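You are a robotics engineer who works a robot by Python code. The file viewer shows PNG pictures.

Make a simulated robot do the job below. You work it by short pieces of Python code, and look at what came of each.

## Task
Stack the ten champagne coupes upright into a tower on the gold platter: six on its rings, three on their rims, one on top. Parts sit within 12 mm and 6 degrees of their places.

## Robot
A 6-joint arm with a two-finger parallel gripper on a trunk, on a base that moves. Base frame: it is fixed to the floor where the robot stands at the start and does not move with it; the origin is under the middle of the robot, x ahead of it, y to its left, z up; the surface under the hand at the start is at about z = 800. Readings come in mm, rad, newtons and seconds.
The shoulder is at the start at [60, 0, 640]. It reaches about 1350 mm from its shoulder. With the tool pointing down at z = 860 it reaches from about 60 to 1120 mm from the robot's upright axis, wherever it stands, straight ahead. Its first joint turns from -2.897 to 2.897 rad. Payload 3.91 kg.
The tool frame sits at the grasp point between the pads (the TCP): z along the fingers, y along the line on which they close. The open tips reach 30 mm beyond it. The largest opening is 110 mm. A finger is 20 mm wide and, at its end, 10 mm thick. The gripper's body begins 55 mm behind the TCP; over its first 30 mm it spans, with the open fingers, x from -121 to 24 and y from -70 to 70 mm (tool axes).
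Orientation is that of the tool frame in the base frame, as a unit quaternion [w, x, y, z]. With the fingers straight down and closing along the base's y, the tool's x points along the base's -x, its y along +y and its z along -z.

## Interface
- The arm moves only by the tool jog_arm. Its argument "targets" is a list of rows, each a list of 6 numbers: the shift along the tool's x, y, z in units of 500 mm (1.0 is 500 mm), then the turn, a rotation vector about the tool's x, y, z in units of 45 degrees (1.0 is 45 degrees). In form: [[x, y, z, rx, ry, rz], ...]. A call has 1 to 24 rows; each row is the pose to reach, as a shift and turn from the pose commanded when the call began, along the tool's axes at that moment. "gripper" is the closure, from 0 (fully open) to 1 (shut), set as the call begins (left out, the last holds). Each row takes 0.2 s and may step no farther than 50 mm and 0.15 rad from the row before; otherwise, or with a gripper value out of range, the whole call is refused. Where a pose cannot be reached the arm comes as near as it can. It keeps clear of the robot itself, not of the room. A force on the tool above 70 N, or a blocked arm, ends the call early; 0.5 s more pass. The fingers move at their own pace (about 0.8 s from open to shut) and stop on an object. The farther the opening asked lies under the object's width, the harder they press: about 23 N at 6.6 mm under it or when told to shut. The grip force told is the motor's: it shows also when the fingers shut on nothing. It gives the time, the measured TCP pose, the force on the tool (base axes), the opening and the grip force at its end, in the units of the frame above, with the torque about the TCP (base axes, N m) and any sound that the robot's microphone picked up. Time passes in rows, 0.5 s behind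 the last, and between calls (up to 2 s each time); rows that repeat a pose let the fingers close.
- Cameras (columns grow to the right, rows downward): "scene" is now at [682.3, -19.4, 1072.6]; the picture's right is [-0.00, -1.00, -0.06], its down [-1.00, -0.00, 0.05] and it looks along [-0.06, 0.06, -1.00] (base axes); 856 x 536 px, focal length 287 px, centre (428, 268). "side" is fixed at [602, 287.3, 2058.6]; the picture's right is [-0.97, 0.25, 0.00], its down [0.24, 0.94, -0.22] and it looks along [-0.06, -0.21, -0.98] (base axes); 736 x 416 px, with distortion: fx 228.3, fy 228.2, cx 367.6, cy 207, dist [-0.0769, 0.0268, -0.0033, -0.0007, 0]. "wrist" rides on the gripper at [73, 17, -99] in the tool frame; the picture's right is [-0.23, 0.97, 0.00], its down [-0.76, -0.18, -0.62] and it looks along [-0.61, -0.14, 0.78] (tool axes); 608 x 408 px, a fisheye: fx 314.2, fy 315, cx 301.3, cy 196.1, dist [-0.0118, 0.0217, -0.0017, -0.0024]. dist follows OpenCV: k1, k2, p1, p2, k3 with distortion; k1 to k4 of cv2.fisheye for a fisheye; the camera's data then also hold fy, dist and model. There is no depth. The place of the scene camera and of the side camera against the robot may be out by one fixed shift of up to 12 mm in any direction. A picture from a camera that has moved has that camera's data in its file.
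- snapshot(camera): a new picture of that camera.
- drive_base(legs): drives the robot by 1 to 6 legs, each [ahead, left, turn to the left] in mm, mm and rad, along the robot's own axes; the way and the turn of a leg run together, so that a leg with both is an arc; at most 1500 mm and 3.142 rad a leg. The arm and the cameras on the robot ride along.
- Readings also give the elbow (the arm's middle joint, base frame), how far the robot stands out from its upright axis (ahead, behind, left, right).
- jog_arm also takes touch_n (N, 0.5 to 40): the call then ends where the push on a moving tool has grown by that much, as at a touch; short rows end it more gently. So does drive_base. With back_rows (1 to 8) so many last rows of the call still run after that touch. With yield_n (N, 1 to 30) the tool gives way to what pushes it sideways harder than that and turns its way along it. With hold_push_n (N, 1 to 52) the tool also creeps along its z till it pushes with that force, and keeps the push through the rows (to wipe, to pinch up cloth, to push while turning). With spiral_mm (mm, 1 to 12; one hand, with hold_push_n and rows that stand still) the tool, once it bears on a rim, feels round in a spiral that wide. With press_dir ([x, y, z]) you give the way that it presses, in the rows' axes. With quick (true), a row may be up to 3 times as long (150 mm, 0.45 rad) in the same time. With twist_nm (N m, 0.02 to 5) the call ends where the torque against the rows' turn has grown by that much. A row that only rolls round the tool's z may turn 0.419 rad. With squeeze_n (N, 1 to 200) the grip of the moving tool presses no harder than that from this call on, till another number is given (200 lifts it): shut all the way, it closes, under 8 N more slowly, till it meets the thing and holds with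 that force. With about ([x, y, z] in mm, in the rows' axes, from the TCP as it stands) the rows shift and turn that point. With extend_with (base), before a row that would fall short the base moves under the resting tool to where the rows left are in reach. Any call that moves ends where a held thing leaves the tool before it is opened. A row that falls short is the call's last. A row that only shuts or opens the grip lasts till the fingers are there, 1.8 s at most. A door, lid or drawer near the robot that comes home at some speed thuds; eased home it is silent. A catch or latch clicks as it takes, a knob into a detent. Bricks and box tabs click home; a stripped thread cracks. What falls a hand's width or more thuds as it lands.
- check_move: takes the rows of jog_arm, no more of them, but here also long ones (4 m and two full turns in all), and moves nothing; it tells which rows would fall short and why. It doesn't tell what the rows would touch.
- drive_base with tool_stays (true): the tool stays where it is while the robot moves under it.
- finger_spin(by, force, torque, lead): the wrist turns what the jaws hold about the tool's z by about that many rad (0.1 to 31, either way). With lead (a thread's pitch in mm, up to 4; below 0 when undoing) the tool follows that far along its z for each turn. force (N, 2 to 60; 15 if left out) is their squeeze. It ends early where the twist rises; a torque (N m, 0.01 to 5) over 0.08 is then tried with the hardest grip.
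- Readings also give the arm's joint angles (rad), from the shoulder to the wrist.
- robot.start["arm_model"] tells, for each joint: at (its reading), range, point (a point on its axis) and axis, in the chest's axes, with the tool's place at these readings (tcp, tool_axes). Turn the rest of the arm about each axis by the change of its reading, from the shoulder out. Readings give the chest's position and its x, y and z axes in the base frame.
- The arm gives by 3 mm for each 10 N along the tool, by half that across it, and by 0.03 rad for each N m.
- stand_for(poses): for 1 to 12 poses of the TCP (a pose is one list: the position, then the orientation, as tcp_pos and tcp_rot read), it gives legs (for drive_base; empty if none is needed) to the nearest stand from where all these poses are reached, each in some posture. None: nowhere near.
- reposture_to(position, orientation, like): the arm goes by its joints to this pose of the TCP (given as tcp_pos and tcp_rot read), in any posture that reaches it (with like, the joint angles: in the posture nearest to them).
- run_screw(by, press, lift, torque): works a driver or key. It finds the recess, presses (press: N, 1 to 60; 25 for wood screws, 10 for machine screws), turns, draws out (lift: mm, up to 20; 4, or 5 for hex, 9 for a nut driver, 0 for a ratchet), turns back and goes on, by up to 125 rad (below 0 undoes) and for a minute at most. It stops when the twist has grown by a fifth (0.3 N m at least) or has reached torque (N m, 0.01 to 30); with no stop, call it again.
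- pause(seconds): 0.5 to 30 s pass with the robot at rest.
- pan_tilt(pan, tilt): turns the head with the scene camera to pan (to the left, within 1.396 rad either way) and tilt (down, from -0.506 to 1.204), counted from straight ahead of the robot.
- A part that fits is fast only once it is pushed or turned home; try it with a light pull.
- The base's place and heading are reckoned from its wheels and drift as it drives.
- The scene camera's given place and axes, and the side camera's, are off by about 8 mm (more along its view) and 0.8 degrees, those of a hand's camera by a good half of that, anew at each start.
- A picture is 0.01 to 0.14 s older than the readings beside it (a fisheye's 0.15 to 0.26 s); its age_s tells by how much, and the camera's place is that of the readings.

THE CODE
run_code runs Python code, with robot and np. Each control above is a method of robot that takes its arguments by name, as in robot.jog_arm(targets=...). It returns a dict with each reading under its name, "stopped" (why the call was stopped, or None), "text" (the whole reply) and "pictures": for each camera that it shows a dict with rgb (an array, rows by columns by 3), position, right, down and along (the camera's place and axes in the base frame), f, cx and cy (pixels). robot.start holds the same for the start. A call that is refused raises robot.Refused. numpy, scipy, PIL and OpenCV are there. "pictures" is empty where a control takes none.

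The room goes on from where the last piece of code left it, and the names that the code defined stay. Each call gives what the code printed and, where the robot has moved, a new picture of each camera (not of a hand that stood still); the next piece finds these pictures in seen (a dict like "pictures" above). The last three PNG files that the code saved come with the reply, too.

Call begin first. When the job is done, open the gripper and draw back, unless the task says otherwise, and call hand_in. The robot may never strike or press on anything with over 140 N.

Request:
begin()

```text
The code runs in /workdir/runs/start0.
time: 0.0
tcp_pos: [578.1, -27.2, 1056.1]
tcp_rot: [0.0, 0.0, 1.0, 0.0]
wrist_force: [-0.1, 0.2, -0.7]
ft_torque: [0.03, 0.03, 0.02]
opening: 109.9
gripper_force: 0.1
joint angles: [0.051, -0.133, 0.0, 1.733, 0.0, 1.538, -0.051]
elbow: [29.4, 0.4, 1235.0]
robot x, y, heading: [-2.8, -0.9, -0.002]
stands out: [702.0, 305.0, 305.0, 305.0]
chest position: [61.4, -0.4, 639.0]
chest axes: [[1.0, 0.0, -0.0024], [0.0, 1.0, 0.0001], [0.0024, -0.0001, 1.0]]
head pan, tilt: [0.058, 0.054]
at 0 s; pictures: scene, wrist, side
```

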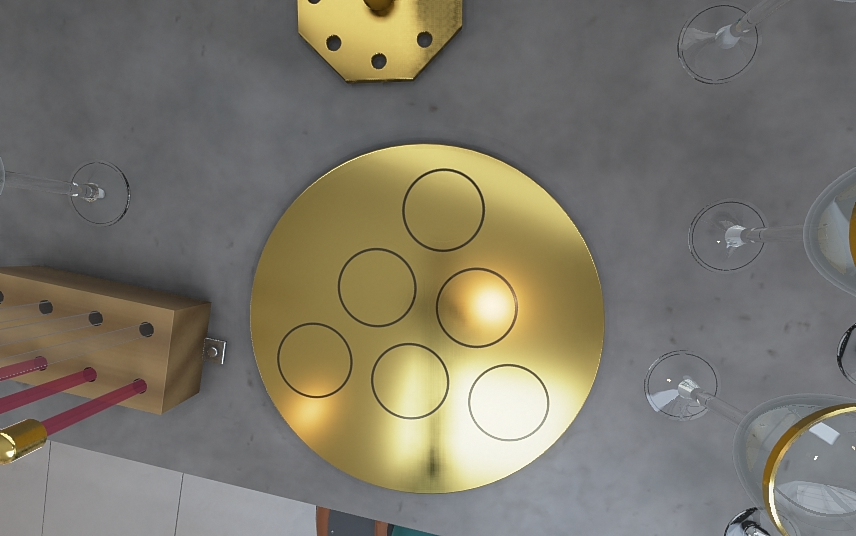

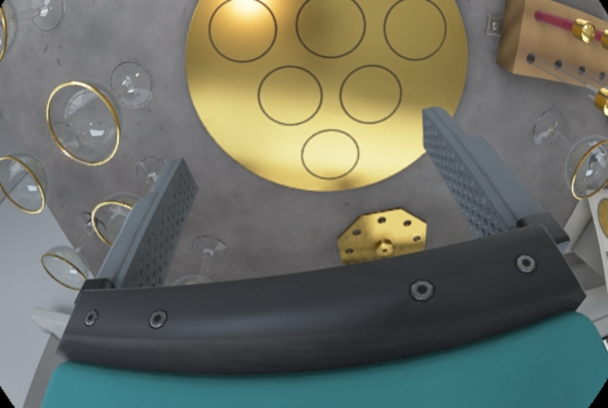

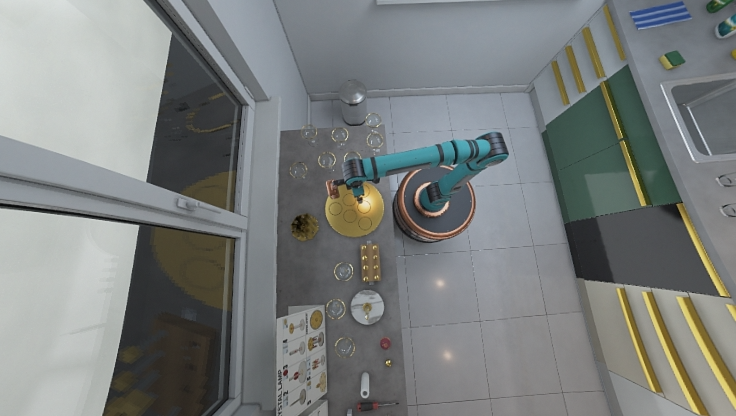

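```python
import numpy as np, cv2, json
from PIL import Image
st=robot.start
for k,v in st.items():
    if k=='pictures':
        for c,p in v.items():
            print(c,{a:(b if a!='rgb' else b.shape) for a,b in p.items()})
    else: print(k,v)
def save(im,name,crop=None,s=1):
    if crop is not None:
        x0,y0,x1,y1=crop; im=im[y0:y1,x0:x1]
    if s!=1: im=cv2.resize(im,None,fx=s,fy=s,interpolation=cv2.INTER_CUBIC)
    Image.fromarray(im).save(name)
save(st['pictures']['side']['rgb'],'a.png',(250,90,520,416),4)
save(st['pictures']['scene']['rgb'],'b.png',None,2)
save(st['pictures']['wrist']['rgb'],'c.png',None,2.5)
print([m for m in dir(robot) if not m.startswith('_')])
```

```text
stopped None
text time: 0.0
tcp_pos: [578.1, -27.2, 1056.1]
tcp_rot: [0.0, 0.0, 1.0, 0.0]
wrist_force: [-0.1, 0.2, -0.7]
ft_torque: [0.03, 0.03, 0.02]
opening: 109.9
gripper_force: 0.1
joint angles: [0.051, -0.133, 0.0, 1.733, 0.0, 1.538, -0.051]
elbow: [29.4, 0.4, 1235.0]
robot x, y, heading: [-2.8, -0.9, -0.002]
stands out: [702.0, 305.0, 305.0, 305.0]
chest position: [61.4, -0.4, 639.0]
chest axes: [[1.0, 0.0, -0.0024], [0.0, 1.0, 0.0001], [0.0024, -0.0001, 1.0]]
head pan, tilt: [0.058, 0.054]
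time 0.0
tcp_pos [578.1, -27.2, 1056.1]
tcp_rot [0.0, 0.0, 1.0, 0.0]
wrist_force [-0.1, 0.2, -0.7]
ft_torque [0.03, 0.03, 0.02]
opening 109.9
gripper_force 0.1
joint angles [0.051, -0.133, 0.0, 1.733, 0.0, 1.538, -0.051]
elbow [29.4, 0.4, 1235.0]
robot x, y, heading [-2.8, -0.9, -0.002]
stands out [702.0, 305.0, 305.0, 305.0]
chest position [61.4, -0.4, 639.0]
chest axes [[1.0, 0.0, -0.0024], [0.0, 1.0, 0.0001], [0.0024, -0.0001, 1.0]]
head pan, tilt [0.058, 0.054]
scene {'position': array([ 682.3,  -19.4, 1072.6]), 'right': array([-1.000e-04, -9.983e-01, -5.780e-02]), 'down': array([-0.9985, -0.0031,  0.0549]), 'along': array([-0.055 ,  0.0578, -0.9968]), 'f': 286.9, 'cx': 428.0, 'cy': 268.0, 'age_s': 0.03, 'rgb': (536, 856, 3)}
wrist {'position': array([ 506.1,   -9.8, 1155. ]), 'right': array([ 2.278e-01,  9.737e-01, -1.000e-04]), 'down': array([ 0.7625, -0.1783,  0.622 ]), 'along': array([ 0.6057, -0.1417, -0.783 ]), 'f': 314.2, 'cx': 301.3, 'cy': 196.1, 'fy': 315.0, 'dist': array([-0.0118,  0.0217, -0.0017, -0.0024]), 'model': 'fisheye', 'age_s': 0.192, 'rgb': (408, 608, 3)}
side {'position': array([ 602. ,  287.3, 2058.6]), 'right': array([-0.9682,  0.2502,  0.    ]), 'down': array([ 0.244 ,  0.9443, -0.2206]), 'along': array([-0.0552, -0.2136, -0.9754]), 'f': 228.3, 'cx': 367.6, 'cy': 207.0, 'fy': 228.2, 'dist': array([-0.0769,  0.0268, -0.0033, -0.0007,  0.    ]), 'model': 'radial', 'age_s': 0.093, 'rgb': (416, 736, 3)}
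arm_model {'at': [0.05027, -0.13195, 0.0, 1.73364, 0.0, 1.53833, -0.05027], 'range': [[-2.86234, 2.86234], [-1.46608, 2.05949], [0.0, 0.0], [0.03491, 2.56563], [-2.86234, 2.86234], [-2.00713, 2.00713], [-3.00197, 3.00197]], 'point': [[-1.2, 0.0, -149.3], [-1.5, 0.0, 0.7], [-25.3, 1.2, 176.9], [-35.0, 1.7, 594.3], [141.1, -7.2, 635.5], [512.6, -25.9, 624.9], [512.8, -25.9, 554.9]], 'axis': [[0.0024, -0.0001, -1.0], [0.0503, 0.9987, 0.0], [0.0, 0.0, 0.0], [0.0503, 0.9987, 0.0], [0.9983, -0.0503, -0.0285], [0.0503, 0.9987, 0.0], [0.0039, -0.0002, -1.0]], 'slides': [False, False, False, False, False, False, False], 'tcp': [513.4, -25.9, 419.9], 'tool_axes': [[-1.0, 0.0, -0.0039], [0.0, 1.0, -0.0002], [0.0039, -0.0002, -1.0]]}
['Refused', 'start']
at 0 s; pictures: a.png, b.png, c.png
```

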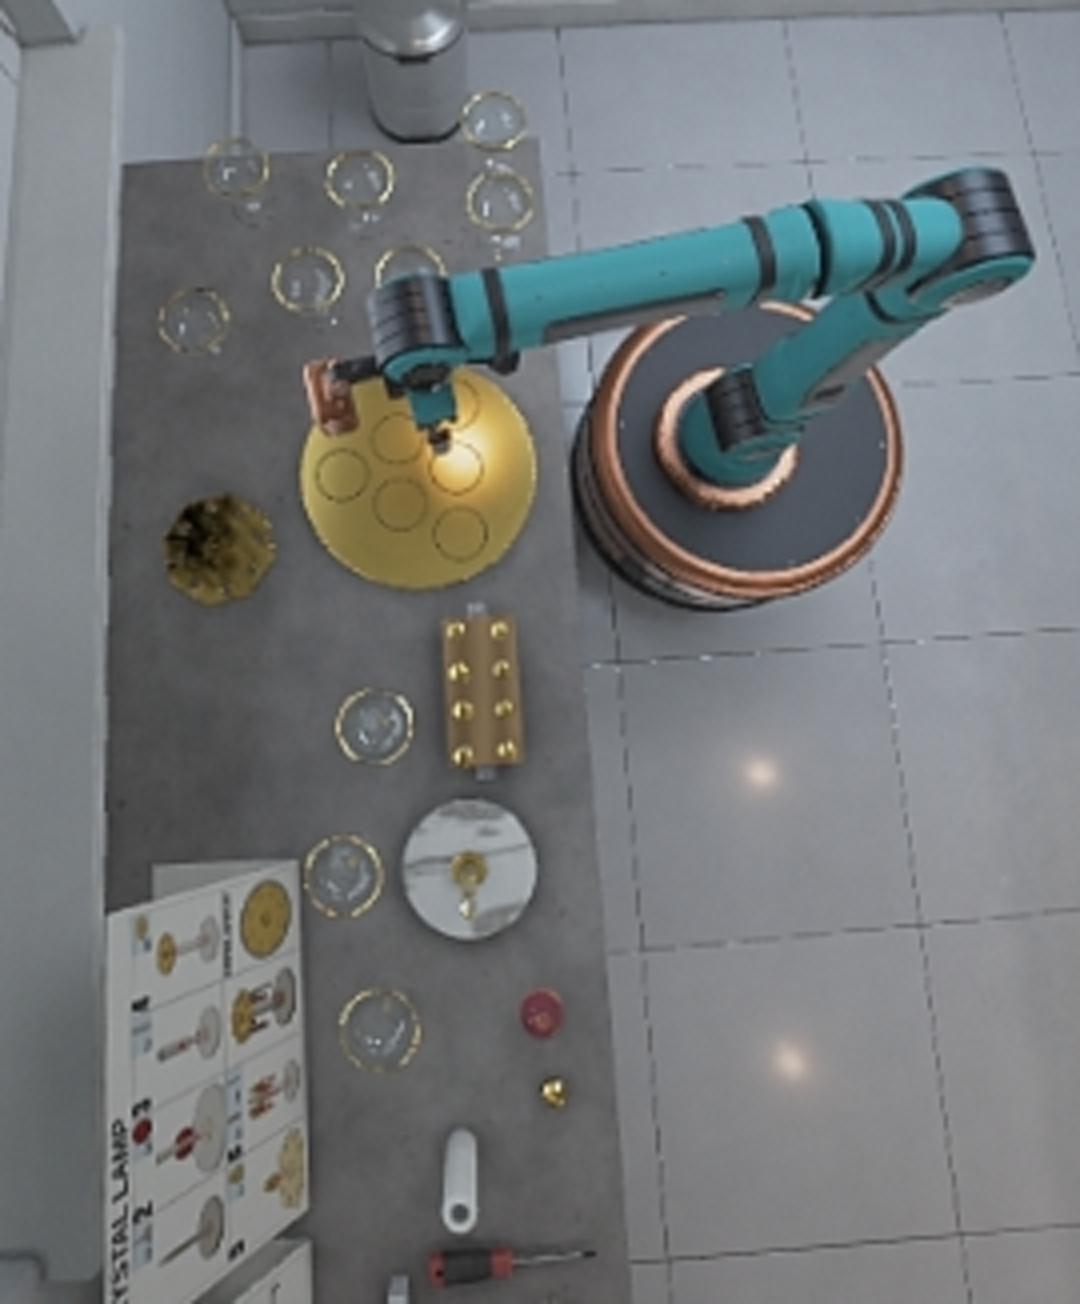

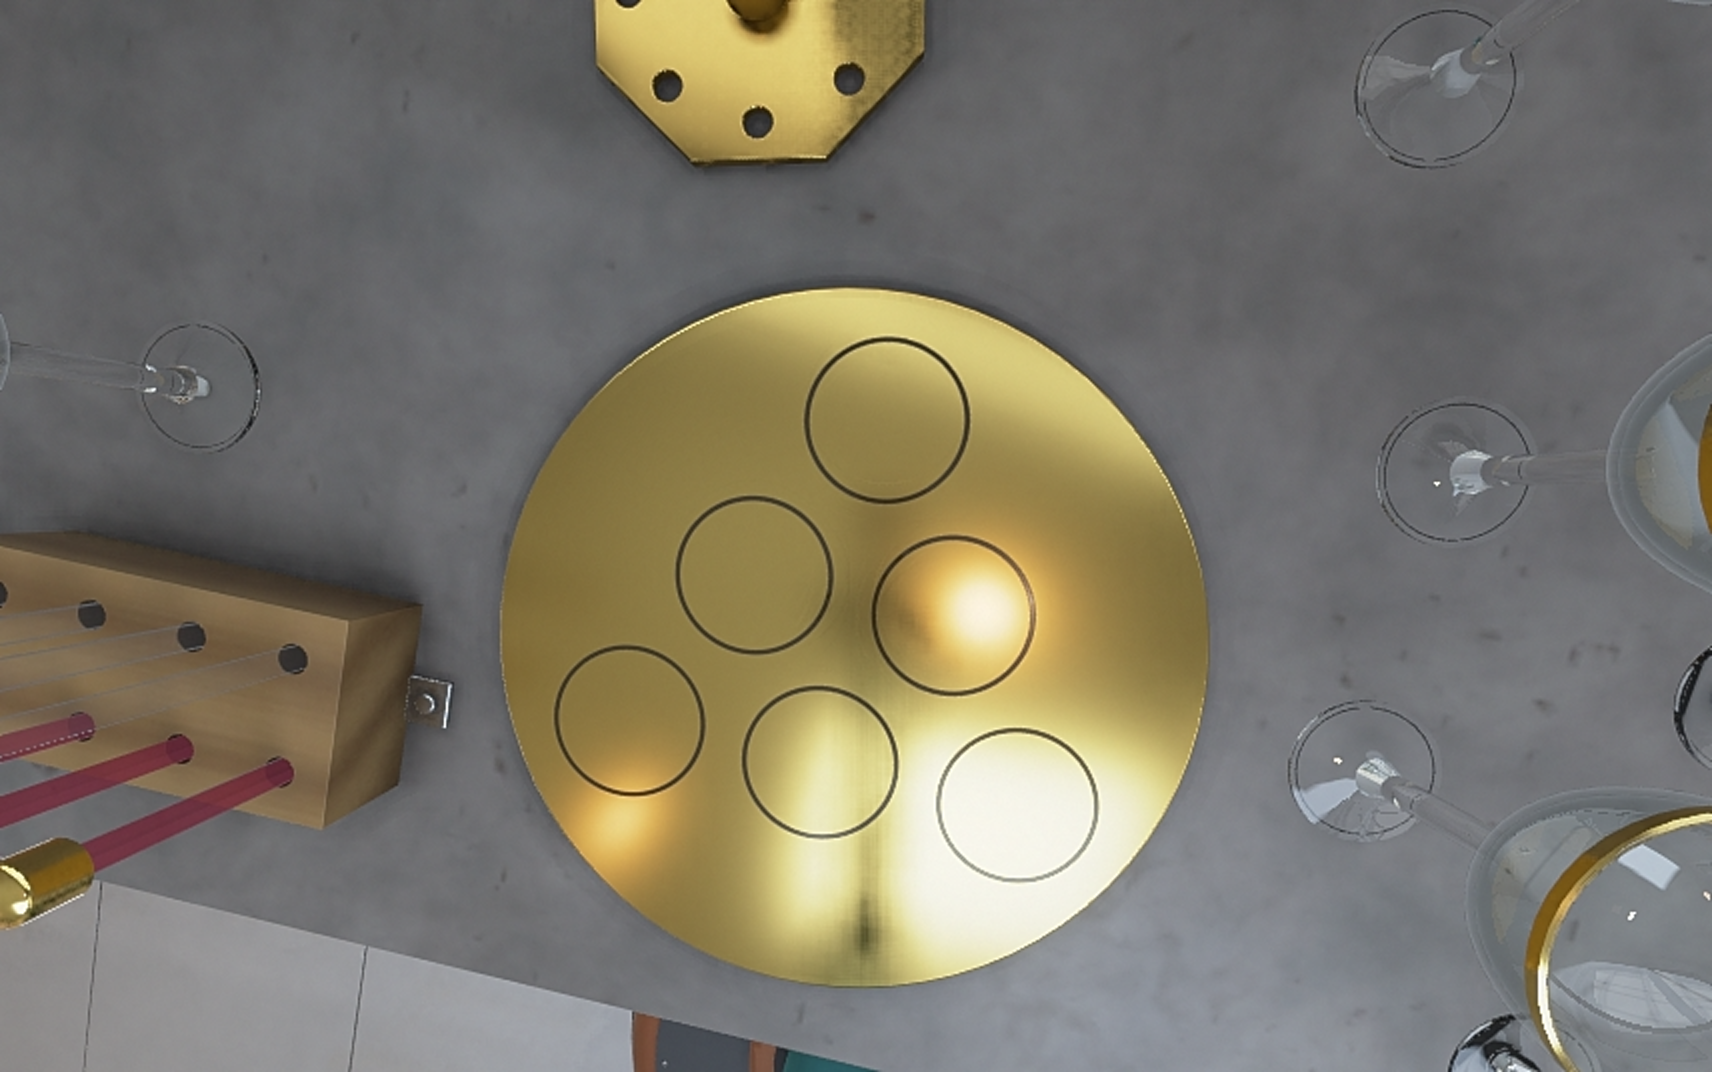

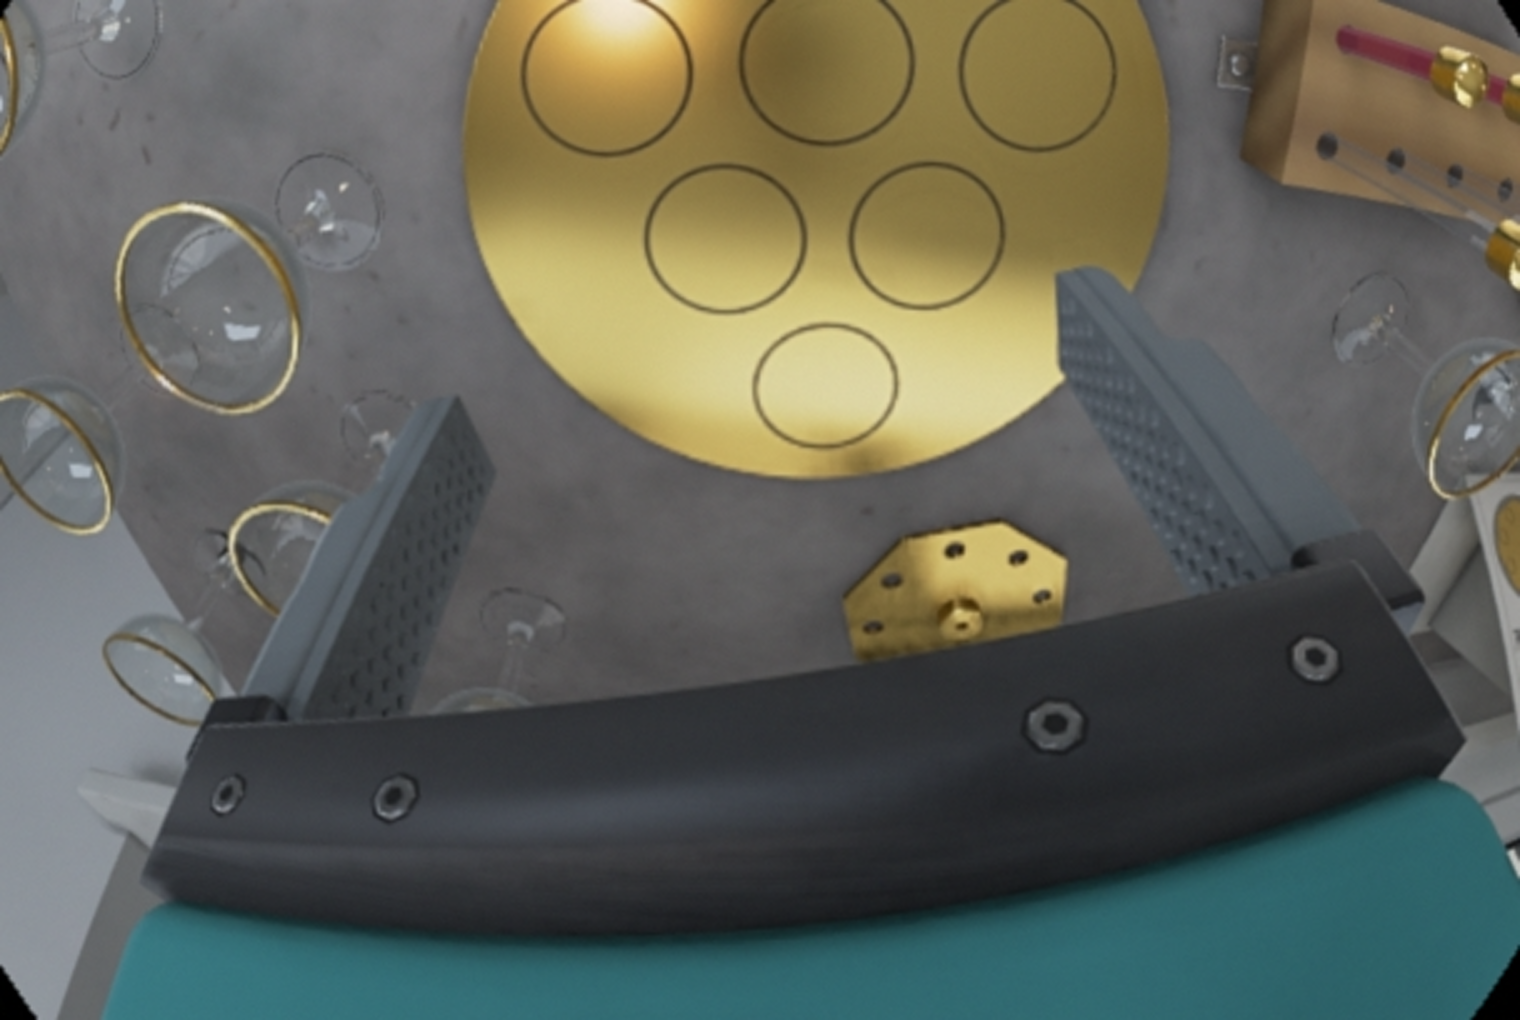

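```python
import time
from scipy.spatial.transform import Rotation as Rot
np.set_printoptions(precision=2,suppress=True,linewidth=160)
def q2R(q): return Rot.from_quat([q[1],q[2],q[3],q[0]]).as_matrix()
def R2q(R):
    q=Rot.from_matrix(R).as_quat(); return [float(q[3]),float(q[0]),float(q[1]),float(q[2])]
R0=q2R([0,0,1,0])
def Rz(deg): return Rot.from_euler('z',deg,degrees=True).as_matrix()
def Rdown(yaw): return Rz(yaw)@R0
def camR(c):
    M=np.array([c['right'],c['down'],c['along']],float).T
    U,_,Vt=np.linalg.svd(M); return U@Vt
def proj(c,P):
    P=np.atleast_2d(P).astype(float); X=(P-c['position'])@camR(c)
    m=c.get('model')
    fy=c.get('fy',c['f'])
    if m=='fisheye':
        r=np.hypot(X[:,0],X[:,1]); th=np.arctan2(r,X[:,2]); k=c['dist']
        td=th*(1+k[0]*th**2+k[1]*th**4+k[2]*th**6+k[3]*th**8); s=td/np.maximum(r,1e-9)
        x=X[:,0]*s;y=X[:,1]*s
    else:
        x=X[:,0]/X[:,2];y=X[:,1]/X[:,2]
        if m=='radial':
            k1,k2,p1,p2,k3=c['dist']; r2=x*x+y*y; d=1+k1*r2+k2*r2**2+k3*r2**3
            x,y=x*d+2*p1*x*y+p2*(r2+2*x*x), y*d+p1*(r2+2*y*y)+2*p2*x*y
    return np.c_[c['f']*x+c['cx'],fy*y+c['cy']]
def ray(c,uv):
    uv=np.atleast_2d(uv).astype(float); fy=c.get('fy',c['f']); m=c.get('model')
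    K=np.array([[c['f'],0,c['cx']],[0,fy,c['cy']],[0,0,1.]])
    if m=='fisheye':
        x=(uv[:,0]-c['cx'])/c['f'];y=(uv[:,1]-c['cy'])/fy; td=np.hypot(x,y); th=td.copy();k=c['dist']
        for _ in range(20): th=td/(1+k[0]*th**2+k[1]*th**4+k[2]*th**6+k[3]*th**8)
        s=np.sin(th)/np.maximum(td,1e-9); d=np.c_[x*s,y*s,np.cos(th)]
    elif m=='radial':
        n=cv2.undistortPoints(uv.reshape(-1,1,2),K,np.array(c['dist'])).reshape(-1,2); d=np.c_[n,np.ones(len(n))]
    else: d=np.c_[(uv[:,0]-c['cx'])/c['f'],(uv[:,1]-c['cy'])/fy,np.ones(len(uv))]
    d=d@camR(c).T; return d/np.linalg.norm(d,axis=1,keepdims=True)
def onz(c,uv,z):
    d=ray(c,uv); t=(z-c['position'][2])/d[:,2]; return c['position']+d*t[:,None]
sd=st['pictures']['side']; sc=st['pictures']['scene']; wr=st['pictures']['wrist']
pts=np.array([[494,122],[500,202],[360,181],[237,168],[308,280],[410,278],[195,320],[375,726],[344,876],[380,1030]])/4+[250,90]
print(onz(sd,pts,940))
print('rings',onz(sc,np.array([[887,420],[754,575],[954,615],[630,720],[820,762],[1017,805]])/2,805))
print('feet',onz(sc,np.array([[1436,88],[1456,472],[1362,770],[198,386]])/2,803))
print('platter',onz(sc,np.array([[501,630],[1209,640],[850,288],[855,986]])/2,805))
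print('other',onz(sd,np.array([[470,870],[482,690],[218,548],[298,860],[305,1210],[108,912]])/4+[250,90],800))
print('edge',onz(sd,np.array([[538,140],[122,165],[630,1290],[106,900]])/4+[250,90],800))
```

```text
[[ 384.01 -425.04  940.  ]
 [ 407.78 -304.17  940.  ]
 [ 583.96 -382.66  940.  ]
 [ 743.09 -445.63  940.  ]
 [ 682.87 -258.03  940.  ]
 [ 551.55 -226.65  940.  ]
 [ 839.06 -240.71  940.  ]
 [ 727.41  319.18  940.  ]
 [ 802.23  476.63  940.  ]
 [ 801.41  650.71  940.  ]]
rings [[721.17 -18.22 805.  ]
 [648.85  44.59 805.  ]
 [630.75 -49.71 805.  ]
 [577.34 106.5  805.  ]
 [558.83  13.43 805.  ]
 [540.51 -80.06 805.  ]]
feet [[ 860.17 -252.37  803.  ]
 [ 696.57 -269.32  803.  ]
 [ 560.76 -236.01  803.  ]
 [ 741.12  323.98  803.  ]]
platter [[ 620.88  170.3   805.  ]
 [ 620.53 -165.17  805.  ]
 [ 781.1    -1.16  805.  ]
 [ 447.14   -3.38  805.  ]]
other [[ 666.    533.56  800.  ]
 [ 592.4   312.85  800.  ]
 [ 900.19   34.79  800.  ]
 [ 881.33  466.18  800.  ]
 [ 967.08  880.05  800.  ]
 [1139.01  471.69  800.  ]]
edge [[ 298.76 -466.6   800.  ]
 [ 934.11 -589.96  800.  ]
 [ 600.34 1068.42  800.  ]
 [1138.76  456.31  800.  ]]
at 0 s; pictures: none, as the robot has not moved
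```

```python
S={'p':np.array(st['tcp_pos'],float),'R':q2R(st['tcp_rot']),'last':st}
LOG=[]
def upd(r,sync=False):
    S['last']=r
    if sync:
        S['p']=np.array(r['tcp_pos'],float); S['R']=q2R(r['tcp_rot'])
def rowfor(p,R):
    return list(S['R'].T@(p-S['p'])/500)+list(Rot.from_matrix(S['R'].T@R).as_rotvec()/(np.pi/4))
def brief(r):
    return 't=%.1f pos=%s rot=%s F=%s T=%s open=%s gf=%s stop=%s'%(r['time'],r['tcp_pos'],r['tcp_rot'],r['wrist_force'],r['ft_torque'],r['opening'],r['gripper_force'],r['stopped'])
def extra(r):
    keys=['time','tcp_pos','tcp_rot','wrist_force','ft_torque','opening','gripper_force','joint angles','elbow','robot x, y, heading','stands out','chest position','chest axes','head pan, tilt']
    return [l for l in r['text'].split('\n') if l.strip() and not any(l.startswith(k+':') for k in keys)]
def path(p,R,step=30,astep=0.1,ease=True):
    p0,Ra=S['p'],S['R']; rv=Rot.from_matrix(Ra.T@R).as_rotvec()
    n=max(np.linalg.norm(p-p0)/step,np.linalg.norm(rv)/astep,1e-6)
    if ease and n>1.5:
        N=int(np.ceil(n))+3
        w=np.ones(N); w[0]=w[-1]=0.25; w[1]=w[-2]=0.6
        if N>=6: w[2]=w[-3]=0.9
        s=np.cumsum(w)/w.sum()
    else:
        N=int(np.ceil(n)); s=np.arange(1,N+1)/N
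    return [(p0+(p-p0)*t,Ra@Rot.from_rotvec(rv*t).as_matrix()) for t in s]
def run(poses,hold=0,verbose=True,**kw):
    poses=list(poses)+[poses[-1]]*hold
    i=0
    while i<len(poses):
        ch=poses[i:i+24]; i+=24
        r=robot.jog_arm(targets=[[float(x) for x in rowfor(p,R)] for p,R in ch],**kw)
        ex=extra(r)
        if r['stopped']:
            upd(r,True)
            if verbose: print('STOP',brief(r),ex)
            return r
        S['p'],S['R']=ch[-1][0].copy(),ch[-1][1].copy(); upd(r)
    if verbose: print(brief(r),ex)
    return r
def move(p=None,R=None,step=30,astep=0.1,hold=0,ease=True,**kw):
    p=S['p'] if p is None else np.array(p,float); R=S['R'] if R is None else R
    return run(path(p,R,step,astep,ease),hold=hold,**kw)
def check(p,R):
    r=robot.check_move(targets=[[float(x) for x in rowfor(np.array(p,float),R)]]); return r['text']
VIEWS=[]
def look(tag,cams=('scene','wrist','side')):
    out={'tag':tag,'tcp':np.array(S['last']['tcp_pos']),'R':q2R(S['last']['tcp_rot']),'cp':S['p'].copy(),'cR':S['R'].copy(),'pt':S['last']['head pan, tilt']}
    for c in cams:
        out[c]=robot.snapshot(camera=c)['pictures'][c]
    VIEWS.append(out); return out
print(check([578,-27,1300],R0))
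r=move([578,-27,1300],R0,hold=2)
print(r['text'])
v=look('high')
print({k:v['scene'][k] for k in v['scene'] if k!='rgb'})
```

```text
every row is in reach
t=3.7 pos=[578.7, -26.1, 1300.4] rot=[0.0, 0.0, 1.0, 0.0] F=[-0.5, -0.1, 0.1] T=[0.01, -0.02, 0.0] open=109.9 gf=0.0 stop=None ['mean force: [-0.4, 0.09, 0.15]', "joints allow a turn about the tool's z of: [2.269, -2.269]"]
time: 3.7
tcp_pos: [578.7, -26.1, 1300.4]
tcp_rot: [0.0, 0.0, 1.0, 0.0]
wrist_force: [-0.5, -0.1, 0.1]
mean force: [-0.4, 0.09, 0.15]
ft_torque: [0.01, -0.02, 0.0]
opening: 109.9
gripper_force: 0.0
joint angles: [0.049, -0.012, 0.0, 1.143, 0.0, 2.009, -0.049]
elbow: [99.2, -0.3, 1233.6]
joints allow a turn about the tool's z of: [2.269, -2.269]
robot x, y, heading: [-2.8, -0.9, -0.002]
stands out: [702.0, 305.0, 305.0, 305.0]
chest position: [61.6, -0.5, 639.0]
chest axes: [[1.0, 0.0, -0.0027], [0.0, 1.0, 0.0001], [0.0027, -0.0001, 1.0]]
head pan, tilt: [0.058, 0.054]
{'position': array([ 681.9,  -19. , 1317.3]), 'right': array([-0.  , -1.  , -0.06]), 'down': array([-1.  , -0.  ,  0.06]), 'along': array([-0.06,  0.06, -1.  ]), 'f': 286.9, 'cx': 428.0, 'cy': 268.0, 'age_s': 0.046}
at 4 s; pictures: scene, wrist, side
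```

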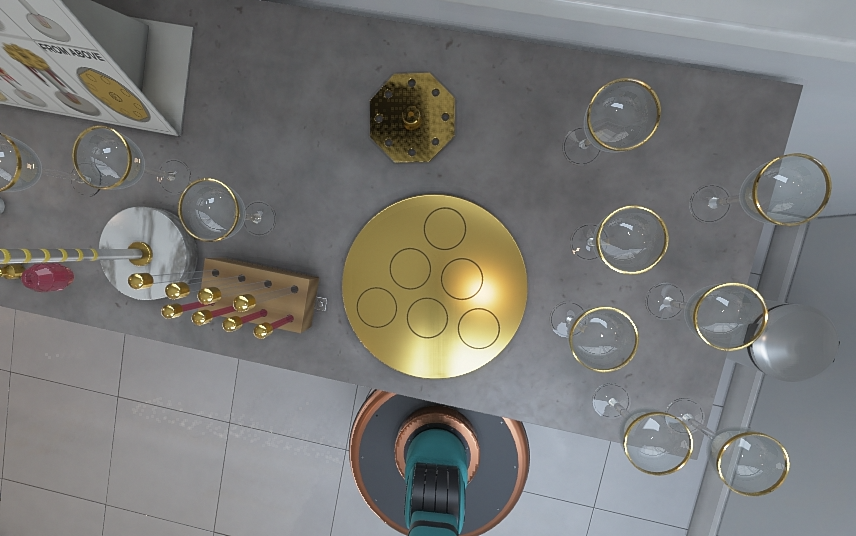

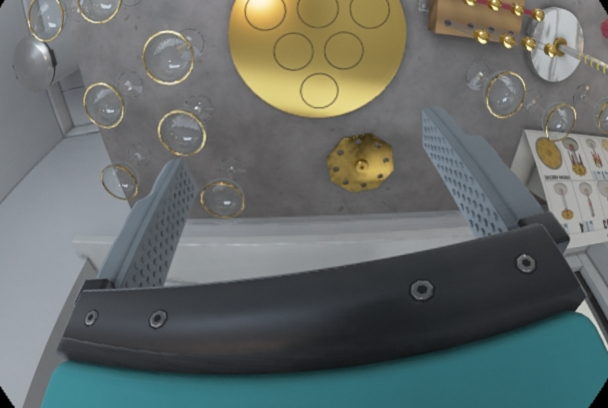

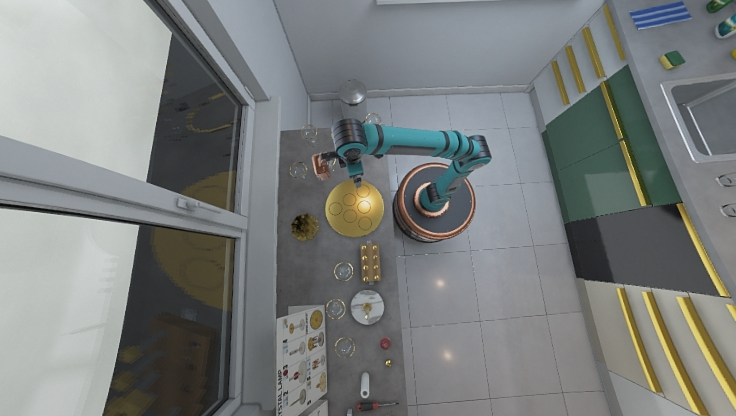

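```python
def rel(c,r):
    R=q2R(r['tcp_rot']); return R.T@(c['position']-np.array(r['tcp_pos'])), R.T@camR(c)
print(rel(sc,st)); print(rel(v['scene'],S['last']))
for pt in [(0,0),(0,0.6),(0.6,0.6),(0,1.2)]:
    r=robot.pan_tilt(pan=pt[0],tilt=pt[1]); upd(r)
    c=robot.snapshot(camera='scene')['pictures']['scene']
    print(pt,r['head pan, tilt'],r['stands out'],*rel(c,r),sep='\n')
    if pt==(0,0.6): save(c['rgb'],'a.png')
```

```text
(array([-104.2,    7.8,  -16.5]), array([[ 0.  ,  1.  ,  0.05],
       [-1.  , -0.  ,  0.06],
       [ 0.06, -0.05,  1.  ]]))
(array([-103.2,    7.1,  -16.9]), array([[ 0.  ,  1.  ,  0.06],
       [-1.  , -0.  ,  0.06],
       [ 0.06, -0.06,  1.  ]]))
(0, 0)
[0.0, 0.0]
[705.0, 305.0, 305.0, 305.0]
[-109.4    0.4  -17.8]
[[-0.  1.  0.]
 [-1.  0. -0.]
 [-0. -0.  1.]]
(0, 0.6)
[0.0, 0.543]
[688.0, 305.0, 305.0, 305.0]
[-47.8   0.4 -21.2]
[[ 0.    0.86  0.52]
 [-1.    0.   -0.  ]
 [-0.   -0.52  0.86]]
(0.6, 0.6)
[0.059, 0.548]
[688.0, 305.0, 305.0, 305.0]
[-47.    6.9 -21.6]
[[ 0.    0.85  0.52]
 [-1.   -0.03  0.05]
 [ 0.06 -0.52  0.85]]
(0, 1.2)
[0.059, 0.548]
[688.0, 305.0, 305.0, 305.0]
[-47.1   6.9 -21.6]
[[ 0.    0.85  0.52]
 [-1.   -0.03  0.05]
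 [ 0.06 -0.52  0.85]]
at 8 s; pictures: scene, wrist, side, a.png
```

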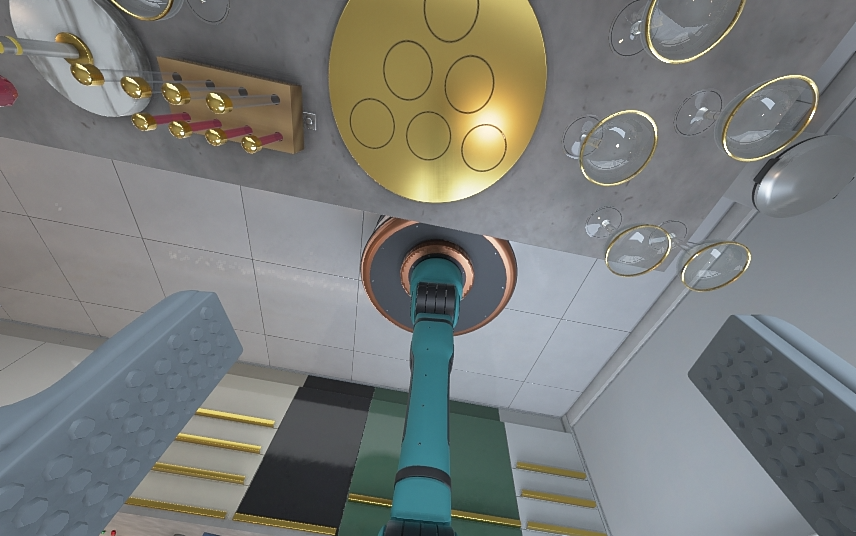

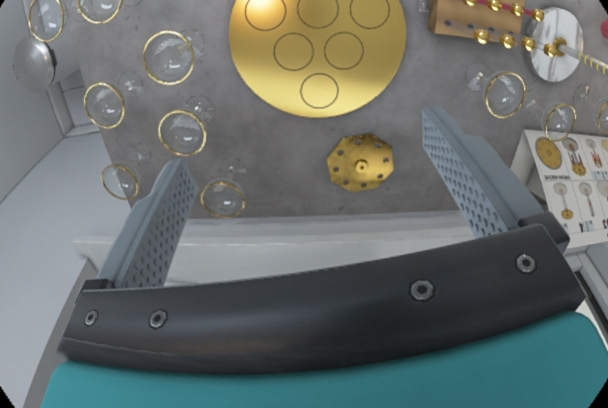

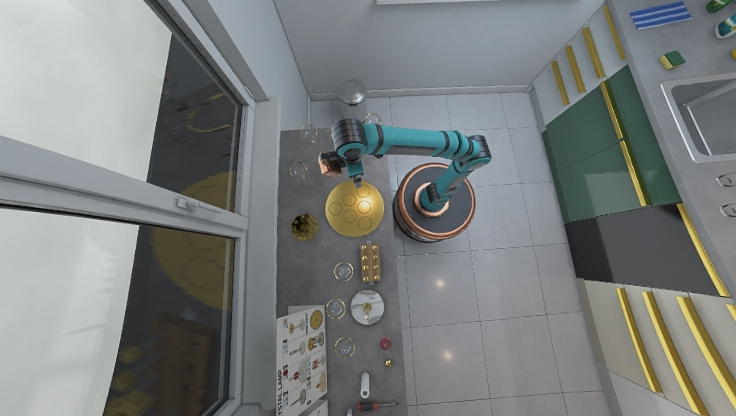

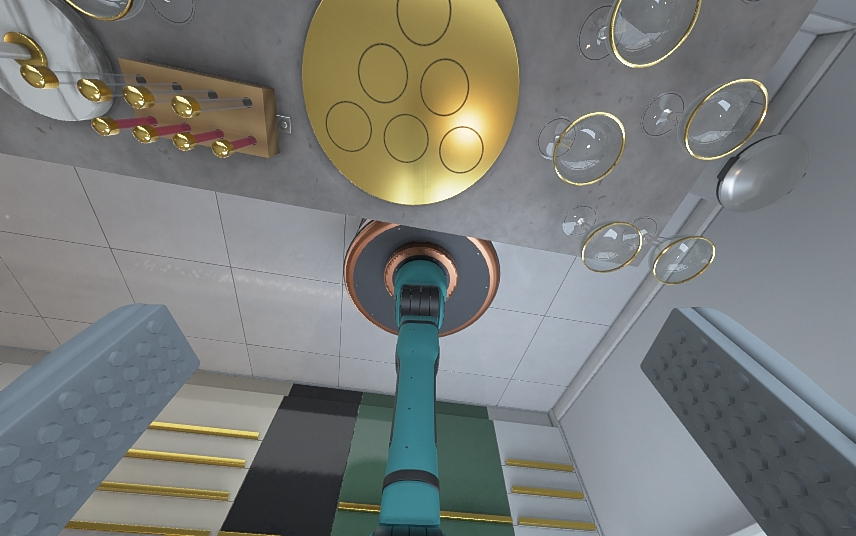

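```python
print(r['text'])
r=robot.pan_tilt(pan=0,tilt=0); upd(r); print(r['text'])
c=robot.snapshot(camera='scene')['pictures']['scene']; print(*rel(c,r))
# tool z along +x, tool y vertical
Rh=np.array([[0,0,1],[1,0,0],[0,1,0]],float)
print(np.linalg.det(Rh))
print(check([650,50,1500],Rh))
Rh2=np.array([[0,0,1],[0,1,0],[-1,0,0]],float); print(np.linalg.det(Rh2))
print(check([650,0,1450],Rh2))
```

```text
time: 8.1
tcp_pos: [578.7, -26.1, 1300.4]
tcp_rot: [0.0, 0.0, 1.0, 0.0]
wrist_force: [-0.4, -0.3, 0.4]
ft_torque: [-0.02, 0.02, -0.02]
opening: 109.9
gripper_force: 0.0
joint angles: [0.049, -0.012, 0.0, 1.143, 0.0, 2.009, -0.049]
elbow: [99.2, -0.3, 1233.6]
robot x, y, heading: [-2.8, -0.9, -0.002]
stands out: [688.0, 305.0, 305.0, 305.0]
chest position: [61.6, -0.5, 639.0]
chest axes: [[1.0, 0.0, -0.0027], [0.0, 1.0, 0.0001], [0.0027, -0.0001, 1.0]]
head pan, tilt: [0.059, 0.548]
cut short: leg 1
time: 9.5
tcp_pos: [578.8, -26.1, 1300.4]
tcp_rot: [0.0, 0.0, 1.0, 0.0]
wrist_force: [-0.8, -0.1, -0.2]
ft_torque: [-0.01, 0.01, 0.03]
opening: 109.9
gripper_force: 0.0
joint angles: [0.049, -0.012, 0.0, 1.143, 0.0, 2.009, -0.049]
elbow: [99.2, -0.3, 1233.6]
robot x, y, heading: [-2.8, -0.9, -0.002]
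stands out: [705.0, 305.0, 305.0, 305.0]
chest position: [61.6, -0.5, 639.0]
chest axes: [[1.0, 0.0, -0.0027], [0.0, 1.0, 0.0001], [0.0027, -0.0001, 1.0]]
head pan, tilt: [0.0, 0.002]
[-109.1    0.4  -17.8] [[-0.  1.  0.]
 [-1.  0. -0.]
 [-0. -0.  1.]]
1.0
every row is in reach
1.0
every row is in reach
at 10 s; pictures: scene, wrist, side
```

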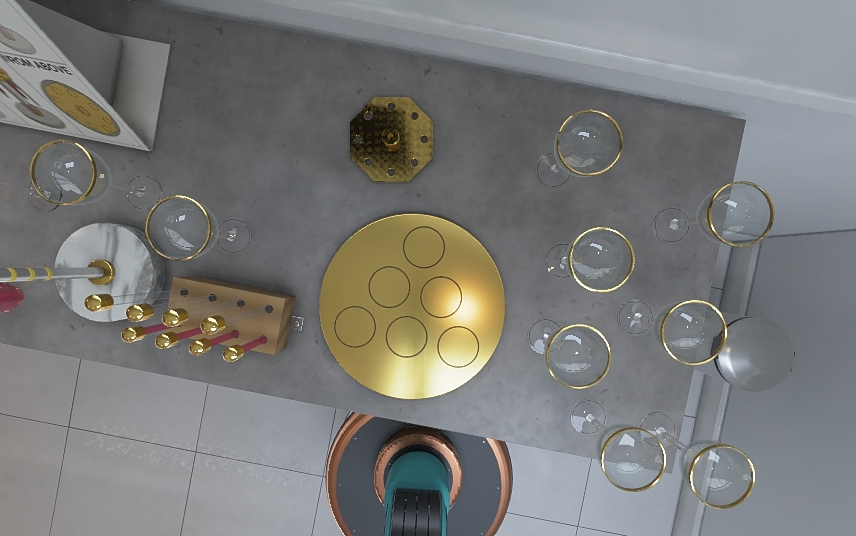

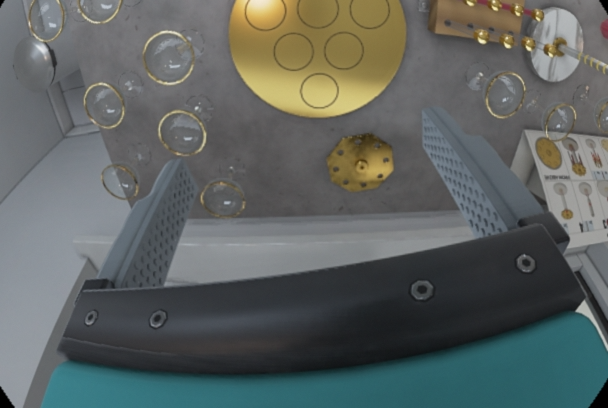

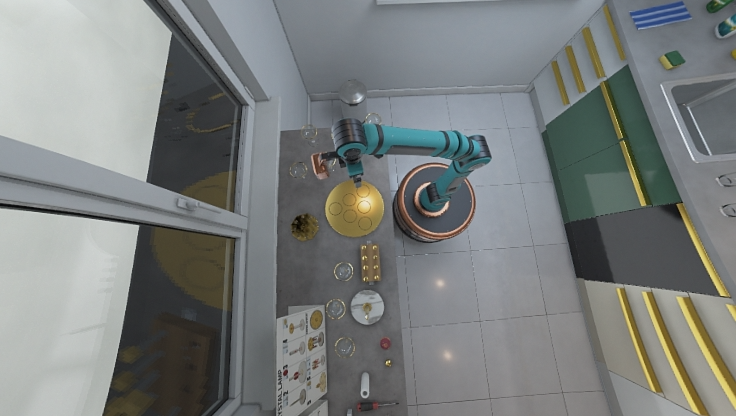

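```python
r=move([620,0,1400],np.array(Rot.from_euler('y',-45,degrees=True).as_matrix()@R0))
print(r['joint angles'],r['stands out'])
print(check([680,200,1620],Rh))
r=move([680,200,1620],Rh,hold=2)
print(r['joint angles'],r['stands out'])
c=robot.snapshot(camera='side')['pictures']['side']
Rm=q2R(r['tcp_rot']);pm=np.array(r['tcp_pos'])
def rectify(c,o,ex,ey,xr,yr,s=3):
    xs=np.arange(xr[0],xr[1],1/s); ys=np.arange(yr[0],yr[1],1/s)
    X,Y=np.meshgrid(xs,ys); P=o+X.reshape(-1,1)*ex+Y.reshape(-1,1)*ey
    uv=proj(c,P).astype(np.float32).reshape(len(ys),len(xs),2)
    return cv2.remap(c['rgb'],uv[...,0],uv[...,1],cv2.INTER_CUBIC)
im=rectify(c,pm,Rm[:,0],Rm[:,2],(-200,150),(-260,60),3)
for x in range(-200,151,50):
    cv2.line(im,((x+200)*3,0),((x+200)*3,im.shape[0]),(255,255,0),1); cv2.putText(im,str(x),((x+200)*3+2,15),0,0.5,(255,0,0),1)
for z in range(-250,60,50):
    cv2.line(im,(0,(z+260)*3),(im.shape[1],(z+260)*3),(255,255,0),1); cv2.putText(im,str(z),(2,(z+260)*3),0,0.5,(255,0,0),1)
save(im,'a.png')
```

```text
t=12.2 pos=[619.6, 1.5, 1401.0] rot=[0.382, 0.001, 0.924, -0.001] F=[1.0, 0.3, 0.1] T=[0.05, 0.0, -0.01] open=109.9 gf=0.1 stop=None ["joints allow a turn about the tool's z of: [2.967, -2.967]"]
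[-0.005, -0.143, 0.0, 1.187, -0.007, 1.311, 0.005] [679.0, 305.0, 305.0, 305.0]
every row is in reach
t=17.6 pos=[680.1, 200.5, 1620.3] rot=[0.498, 0.499, 0.501, 0.501] F=[-0.7, 0.0, 1.2] T=[0.03, 0.04, 0.0] open=109.9 gf=0.2 stop=None ['mean force: [-0.07, 0.2, 0.2]', "joints allow a turn about the tool's z of: [0.873, -5.061]"]
[-0.452, 0.044, 0.0, 0.813, -0.635, 0.819, 2.033] [709.0, 305.0, 305.0, 305.0]
at 18 s; pictures: scene, wrist, side, a.png
```

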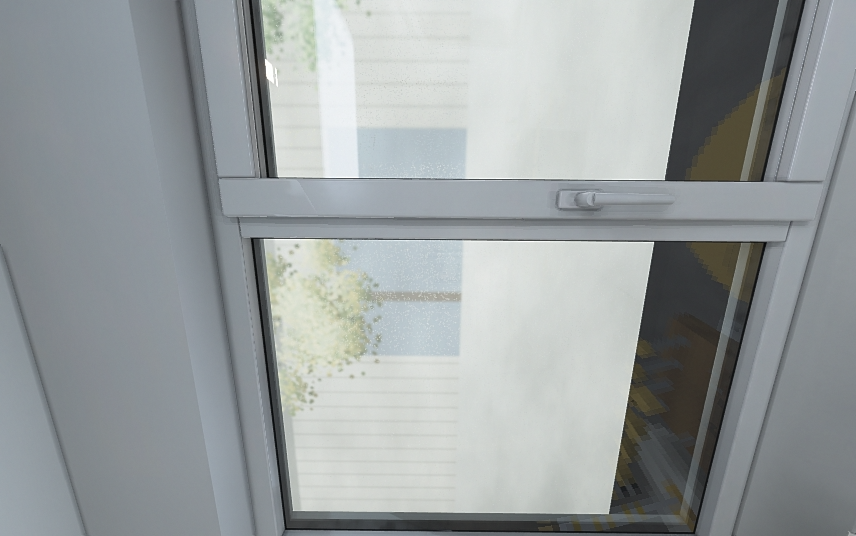

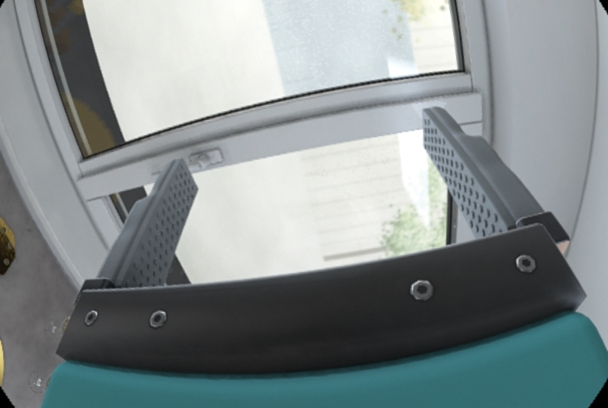

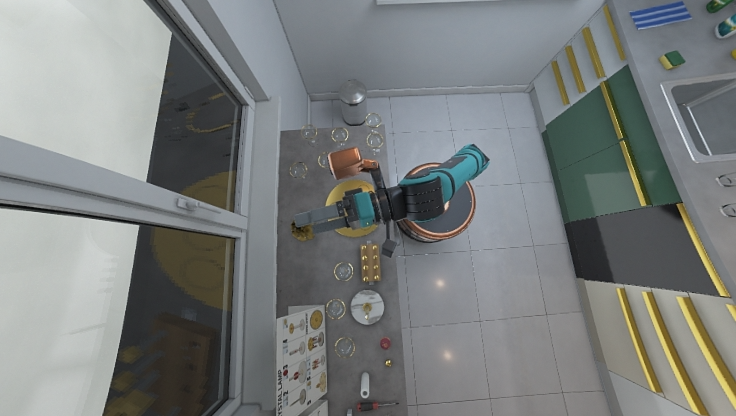

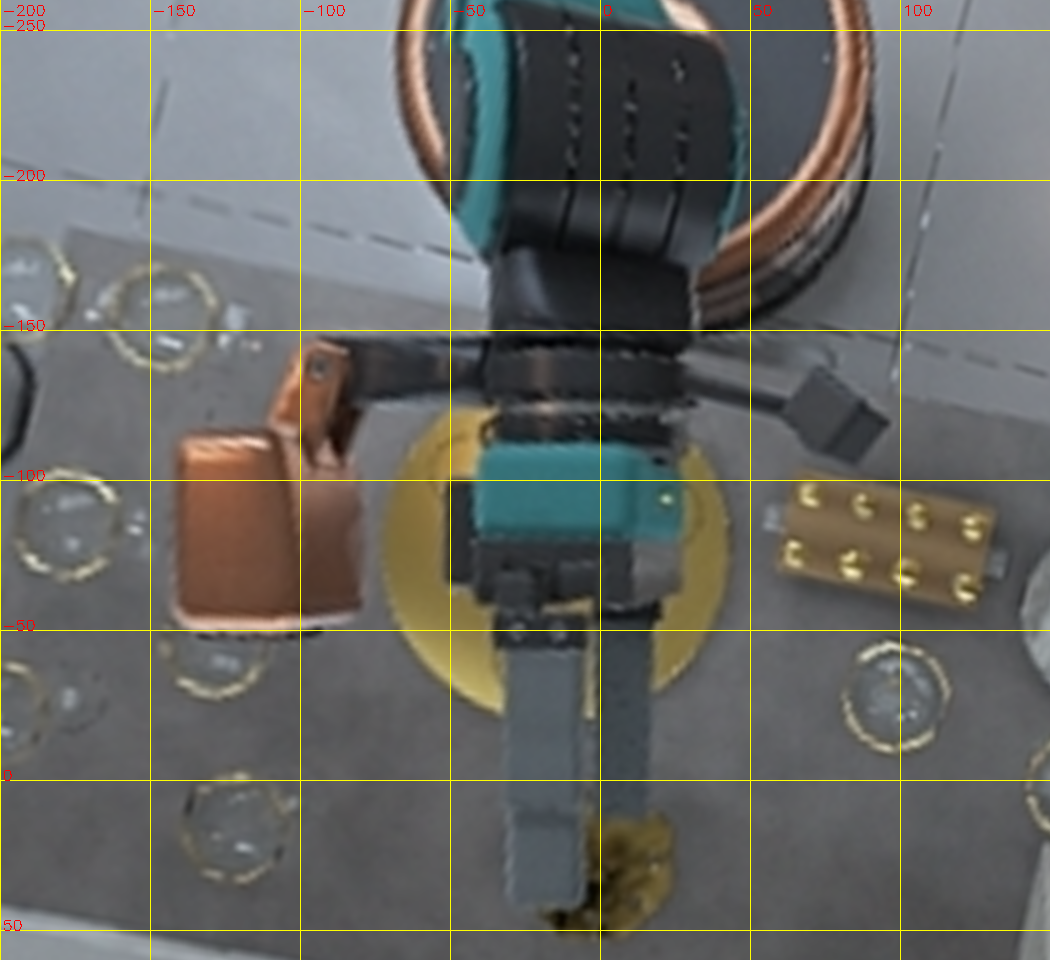

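```python
r=move([620,0,1400],np.array(Rot.from_euler('y',-45,degrees=True).as_matrix()@R0))
r=move([578,-27,1270],R0,hold=2)
VIEWS.clear()
plan=[([578,-27,1270],0),([600,250,1280],0),([640,400,1280],30),([600,100,1250],90),([600,-100,1200],-90),([550,-300,1250],-30),([650,-300,1200],-120),([560,-250,1150],0)]
for p,y in plan:
    print(p,y,check(p,Rdown(y)))
    r=move(p,Rdown(y),hold=3,step=40,astep=0.13)
    look(str((p,y)))
save(VIEWS[2]['scene']['rgb'],'a.png',None,2)
save(VIEWS[5]['scene']['rgb'],'b.png',None,2)
```

```text
t=23.0 pos=[618.4, 1.8, 1401.3] rot=[0.384, -0.001, 0.923, 0.001] F=[-0.3, -0.3, -0.8] T=[-0.06, -0.03, 0.02] open=109.9 gf=0.1 stop=None ["joints allow a turn about the tool's z of: [2.967, -2.967]"]
t=25.7 pos=[576.5, -25.2, 1270.8] rot=[0.001, 0.0, 1.0, -0.001] F=[0.5, 0.5, 0.6] T=[0.03, 0.05, 0.0] open=109.9 gf=0.2 stop=None ['mean force: [0.1, -0.21, -0.16]', "joints allow a turn about the tool's z of: [2.443, -2.443]"]
[578, -27, 1270] 0 every row is in reach
t=26.6 pos=[576.6, -25.1, 1270.8] rot=[0.001, -0.001, 1.0, -0.001] F=[0.9, 0.4, 1.0] T=[-0.02, 0.0, -0.02] open=109.9 gf=0.1 stop=None ['mean force: [-0.03, 0.13, -0.11]', "joints allow a turn about the tool's z of: [2.443, -2.443]"]
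[600, 250, 1280] 0 every row is in reach
t=30.0 pos=[600.7, 251.6, 1281.3] rot=[0.0, -0.001, 1.0, 0.0] F=[-0.8, -0.1, 0.5] T=[0.0, 0.01, -0.02] open=109.9 gf=0.0 stop=None ['mean force: [-0.21, -0.31, 0.2]', "joints allow a turn about the tool's z of: [1.92, -2.793]"]
[640, 400, 1280] 30 would fall short: row 1 (row 1: joint 5 at its end (1 is at the shoulder); short by 59.0 mm and 0.209 rad; no clear posture reaches the last pose from here; it does with the base 100.0 mm ahead and 0.0 to the left; it does with the tool turned by [0.14, -0.227, 0.0] rad about the base axes; with extend_with the robot looks for a place from which the rows are in reach)
t=31.6 pos=[622.7, 345.5, 1279.7] rot=[0.005, -0.163, 0.987, 0.003] F=[0.1, 0.4, 0.0] T=[-0.01, -0.02, 0.0] open=109.9 gf=0.0 stop=None ['out of reach, approached as far as the arm can: row 5 (row 5: joint 5 at its end (1 is at the shoulder); short by 10.0 mm and 0.035 rad)', "joints allow a turn about the tool's z of: [2.094, -2.443]"]
[600, 100, 1250] 90 every row is in reach
t=35.6 pos=[527.0, 58.4, 1245.8] rot=[0.004, -0.634, 0.773, -0.001] F=[0.1, -0.7, 0.3] T=[-0.03, 0.0, 0.04] open=109.9 gf=0.1 stop=None ['mean force: [-0.05, -0.15, 0.02]', "joints allow a turn about the tool's z of: [3.84, -1.222]"]
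[600, -100, 1200] -90 every row is in reach
t=42.4 pos=[486.8, -138.7, 1195.5] rot=[0.001, 0.774, 0.633, 0.007] F=[-0.5, -0.6, 0.9] T=[-0.01, 0.0, -0.01] open=109.9 gf=0.1 stop=None ['mean force: [0.15, 0.15, 0.01]', "joints allow a turn about the tool's z of: [1.222, -4.189]"]
[550, -300, 1250] -30 every row is in reach
t=46.2 pos=[398.3, -322.2, 1242.5] rot=[0.003, 0.354, 0.935, 0.005] F=[-0.4, 1.1, 0.3] T=[0.02, 0.01, 0.02] open=109.9 gf=0.0 stop=None ['mean force: [-0.08, 0.21, 0.12]', "joints allow a turn about the tool's z of: [2.618, -2.443]"]
[650, -300, 1200] -120 every row is in reach
t=50.1 pos=[496.7, -343.9, 1192.9] rot=[-0.001, 0.91, 0.414, 0.003] F=[0.4, -0.4, 0.2] T=[0.01, 0.05, 0.01] open=109.9 gf=0.2 stop=None ['mean force: [0.09, -0.21, -0.32]', "joints allow a turn about the tool's z of: [1.222, -4.363]"]
[560, -250, 1150] 0 every row is in reach
t=54.8 pos=[418.5, -276.0, 1143.2] rot=[0.003, 0.098, 0.995, 0.004] F=[-0.9, -0.5, -0.6] T=[-0.01, -0.02, 0.0] open=109.9 gf=0.0 stop=None ['mean force: [-0.19, -0.25, 0.05]', "joints allow a turn about the tool's z of: [3.316, -2.443]"]
at 55 s; pictures: scene, wrist, side, a.png, b.png
```

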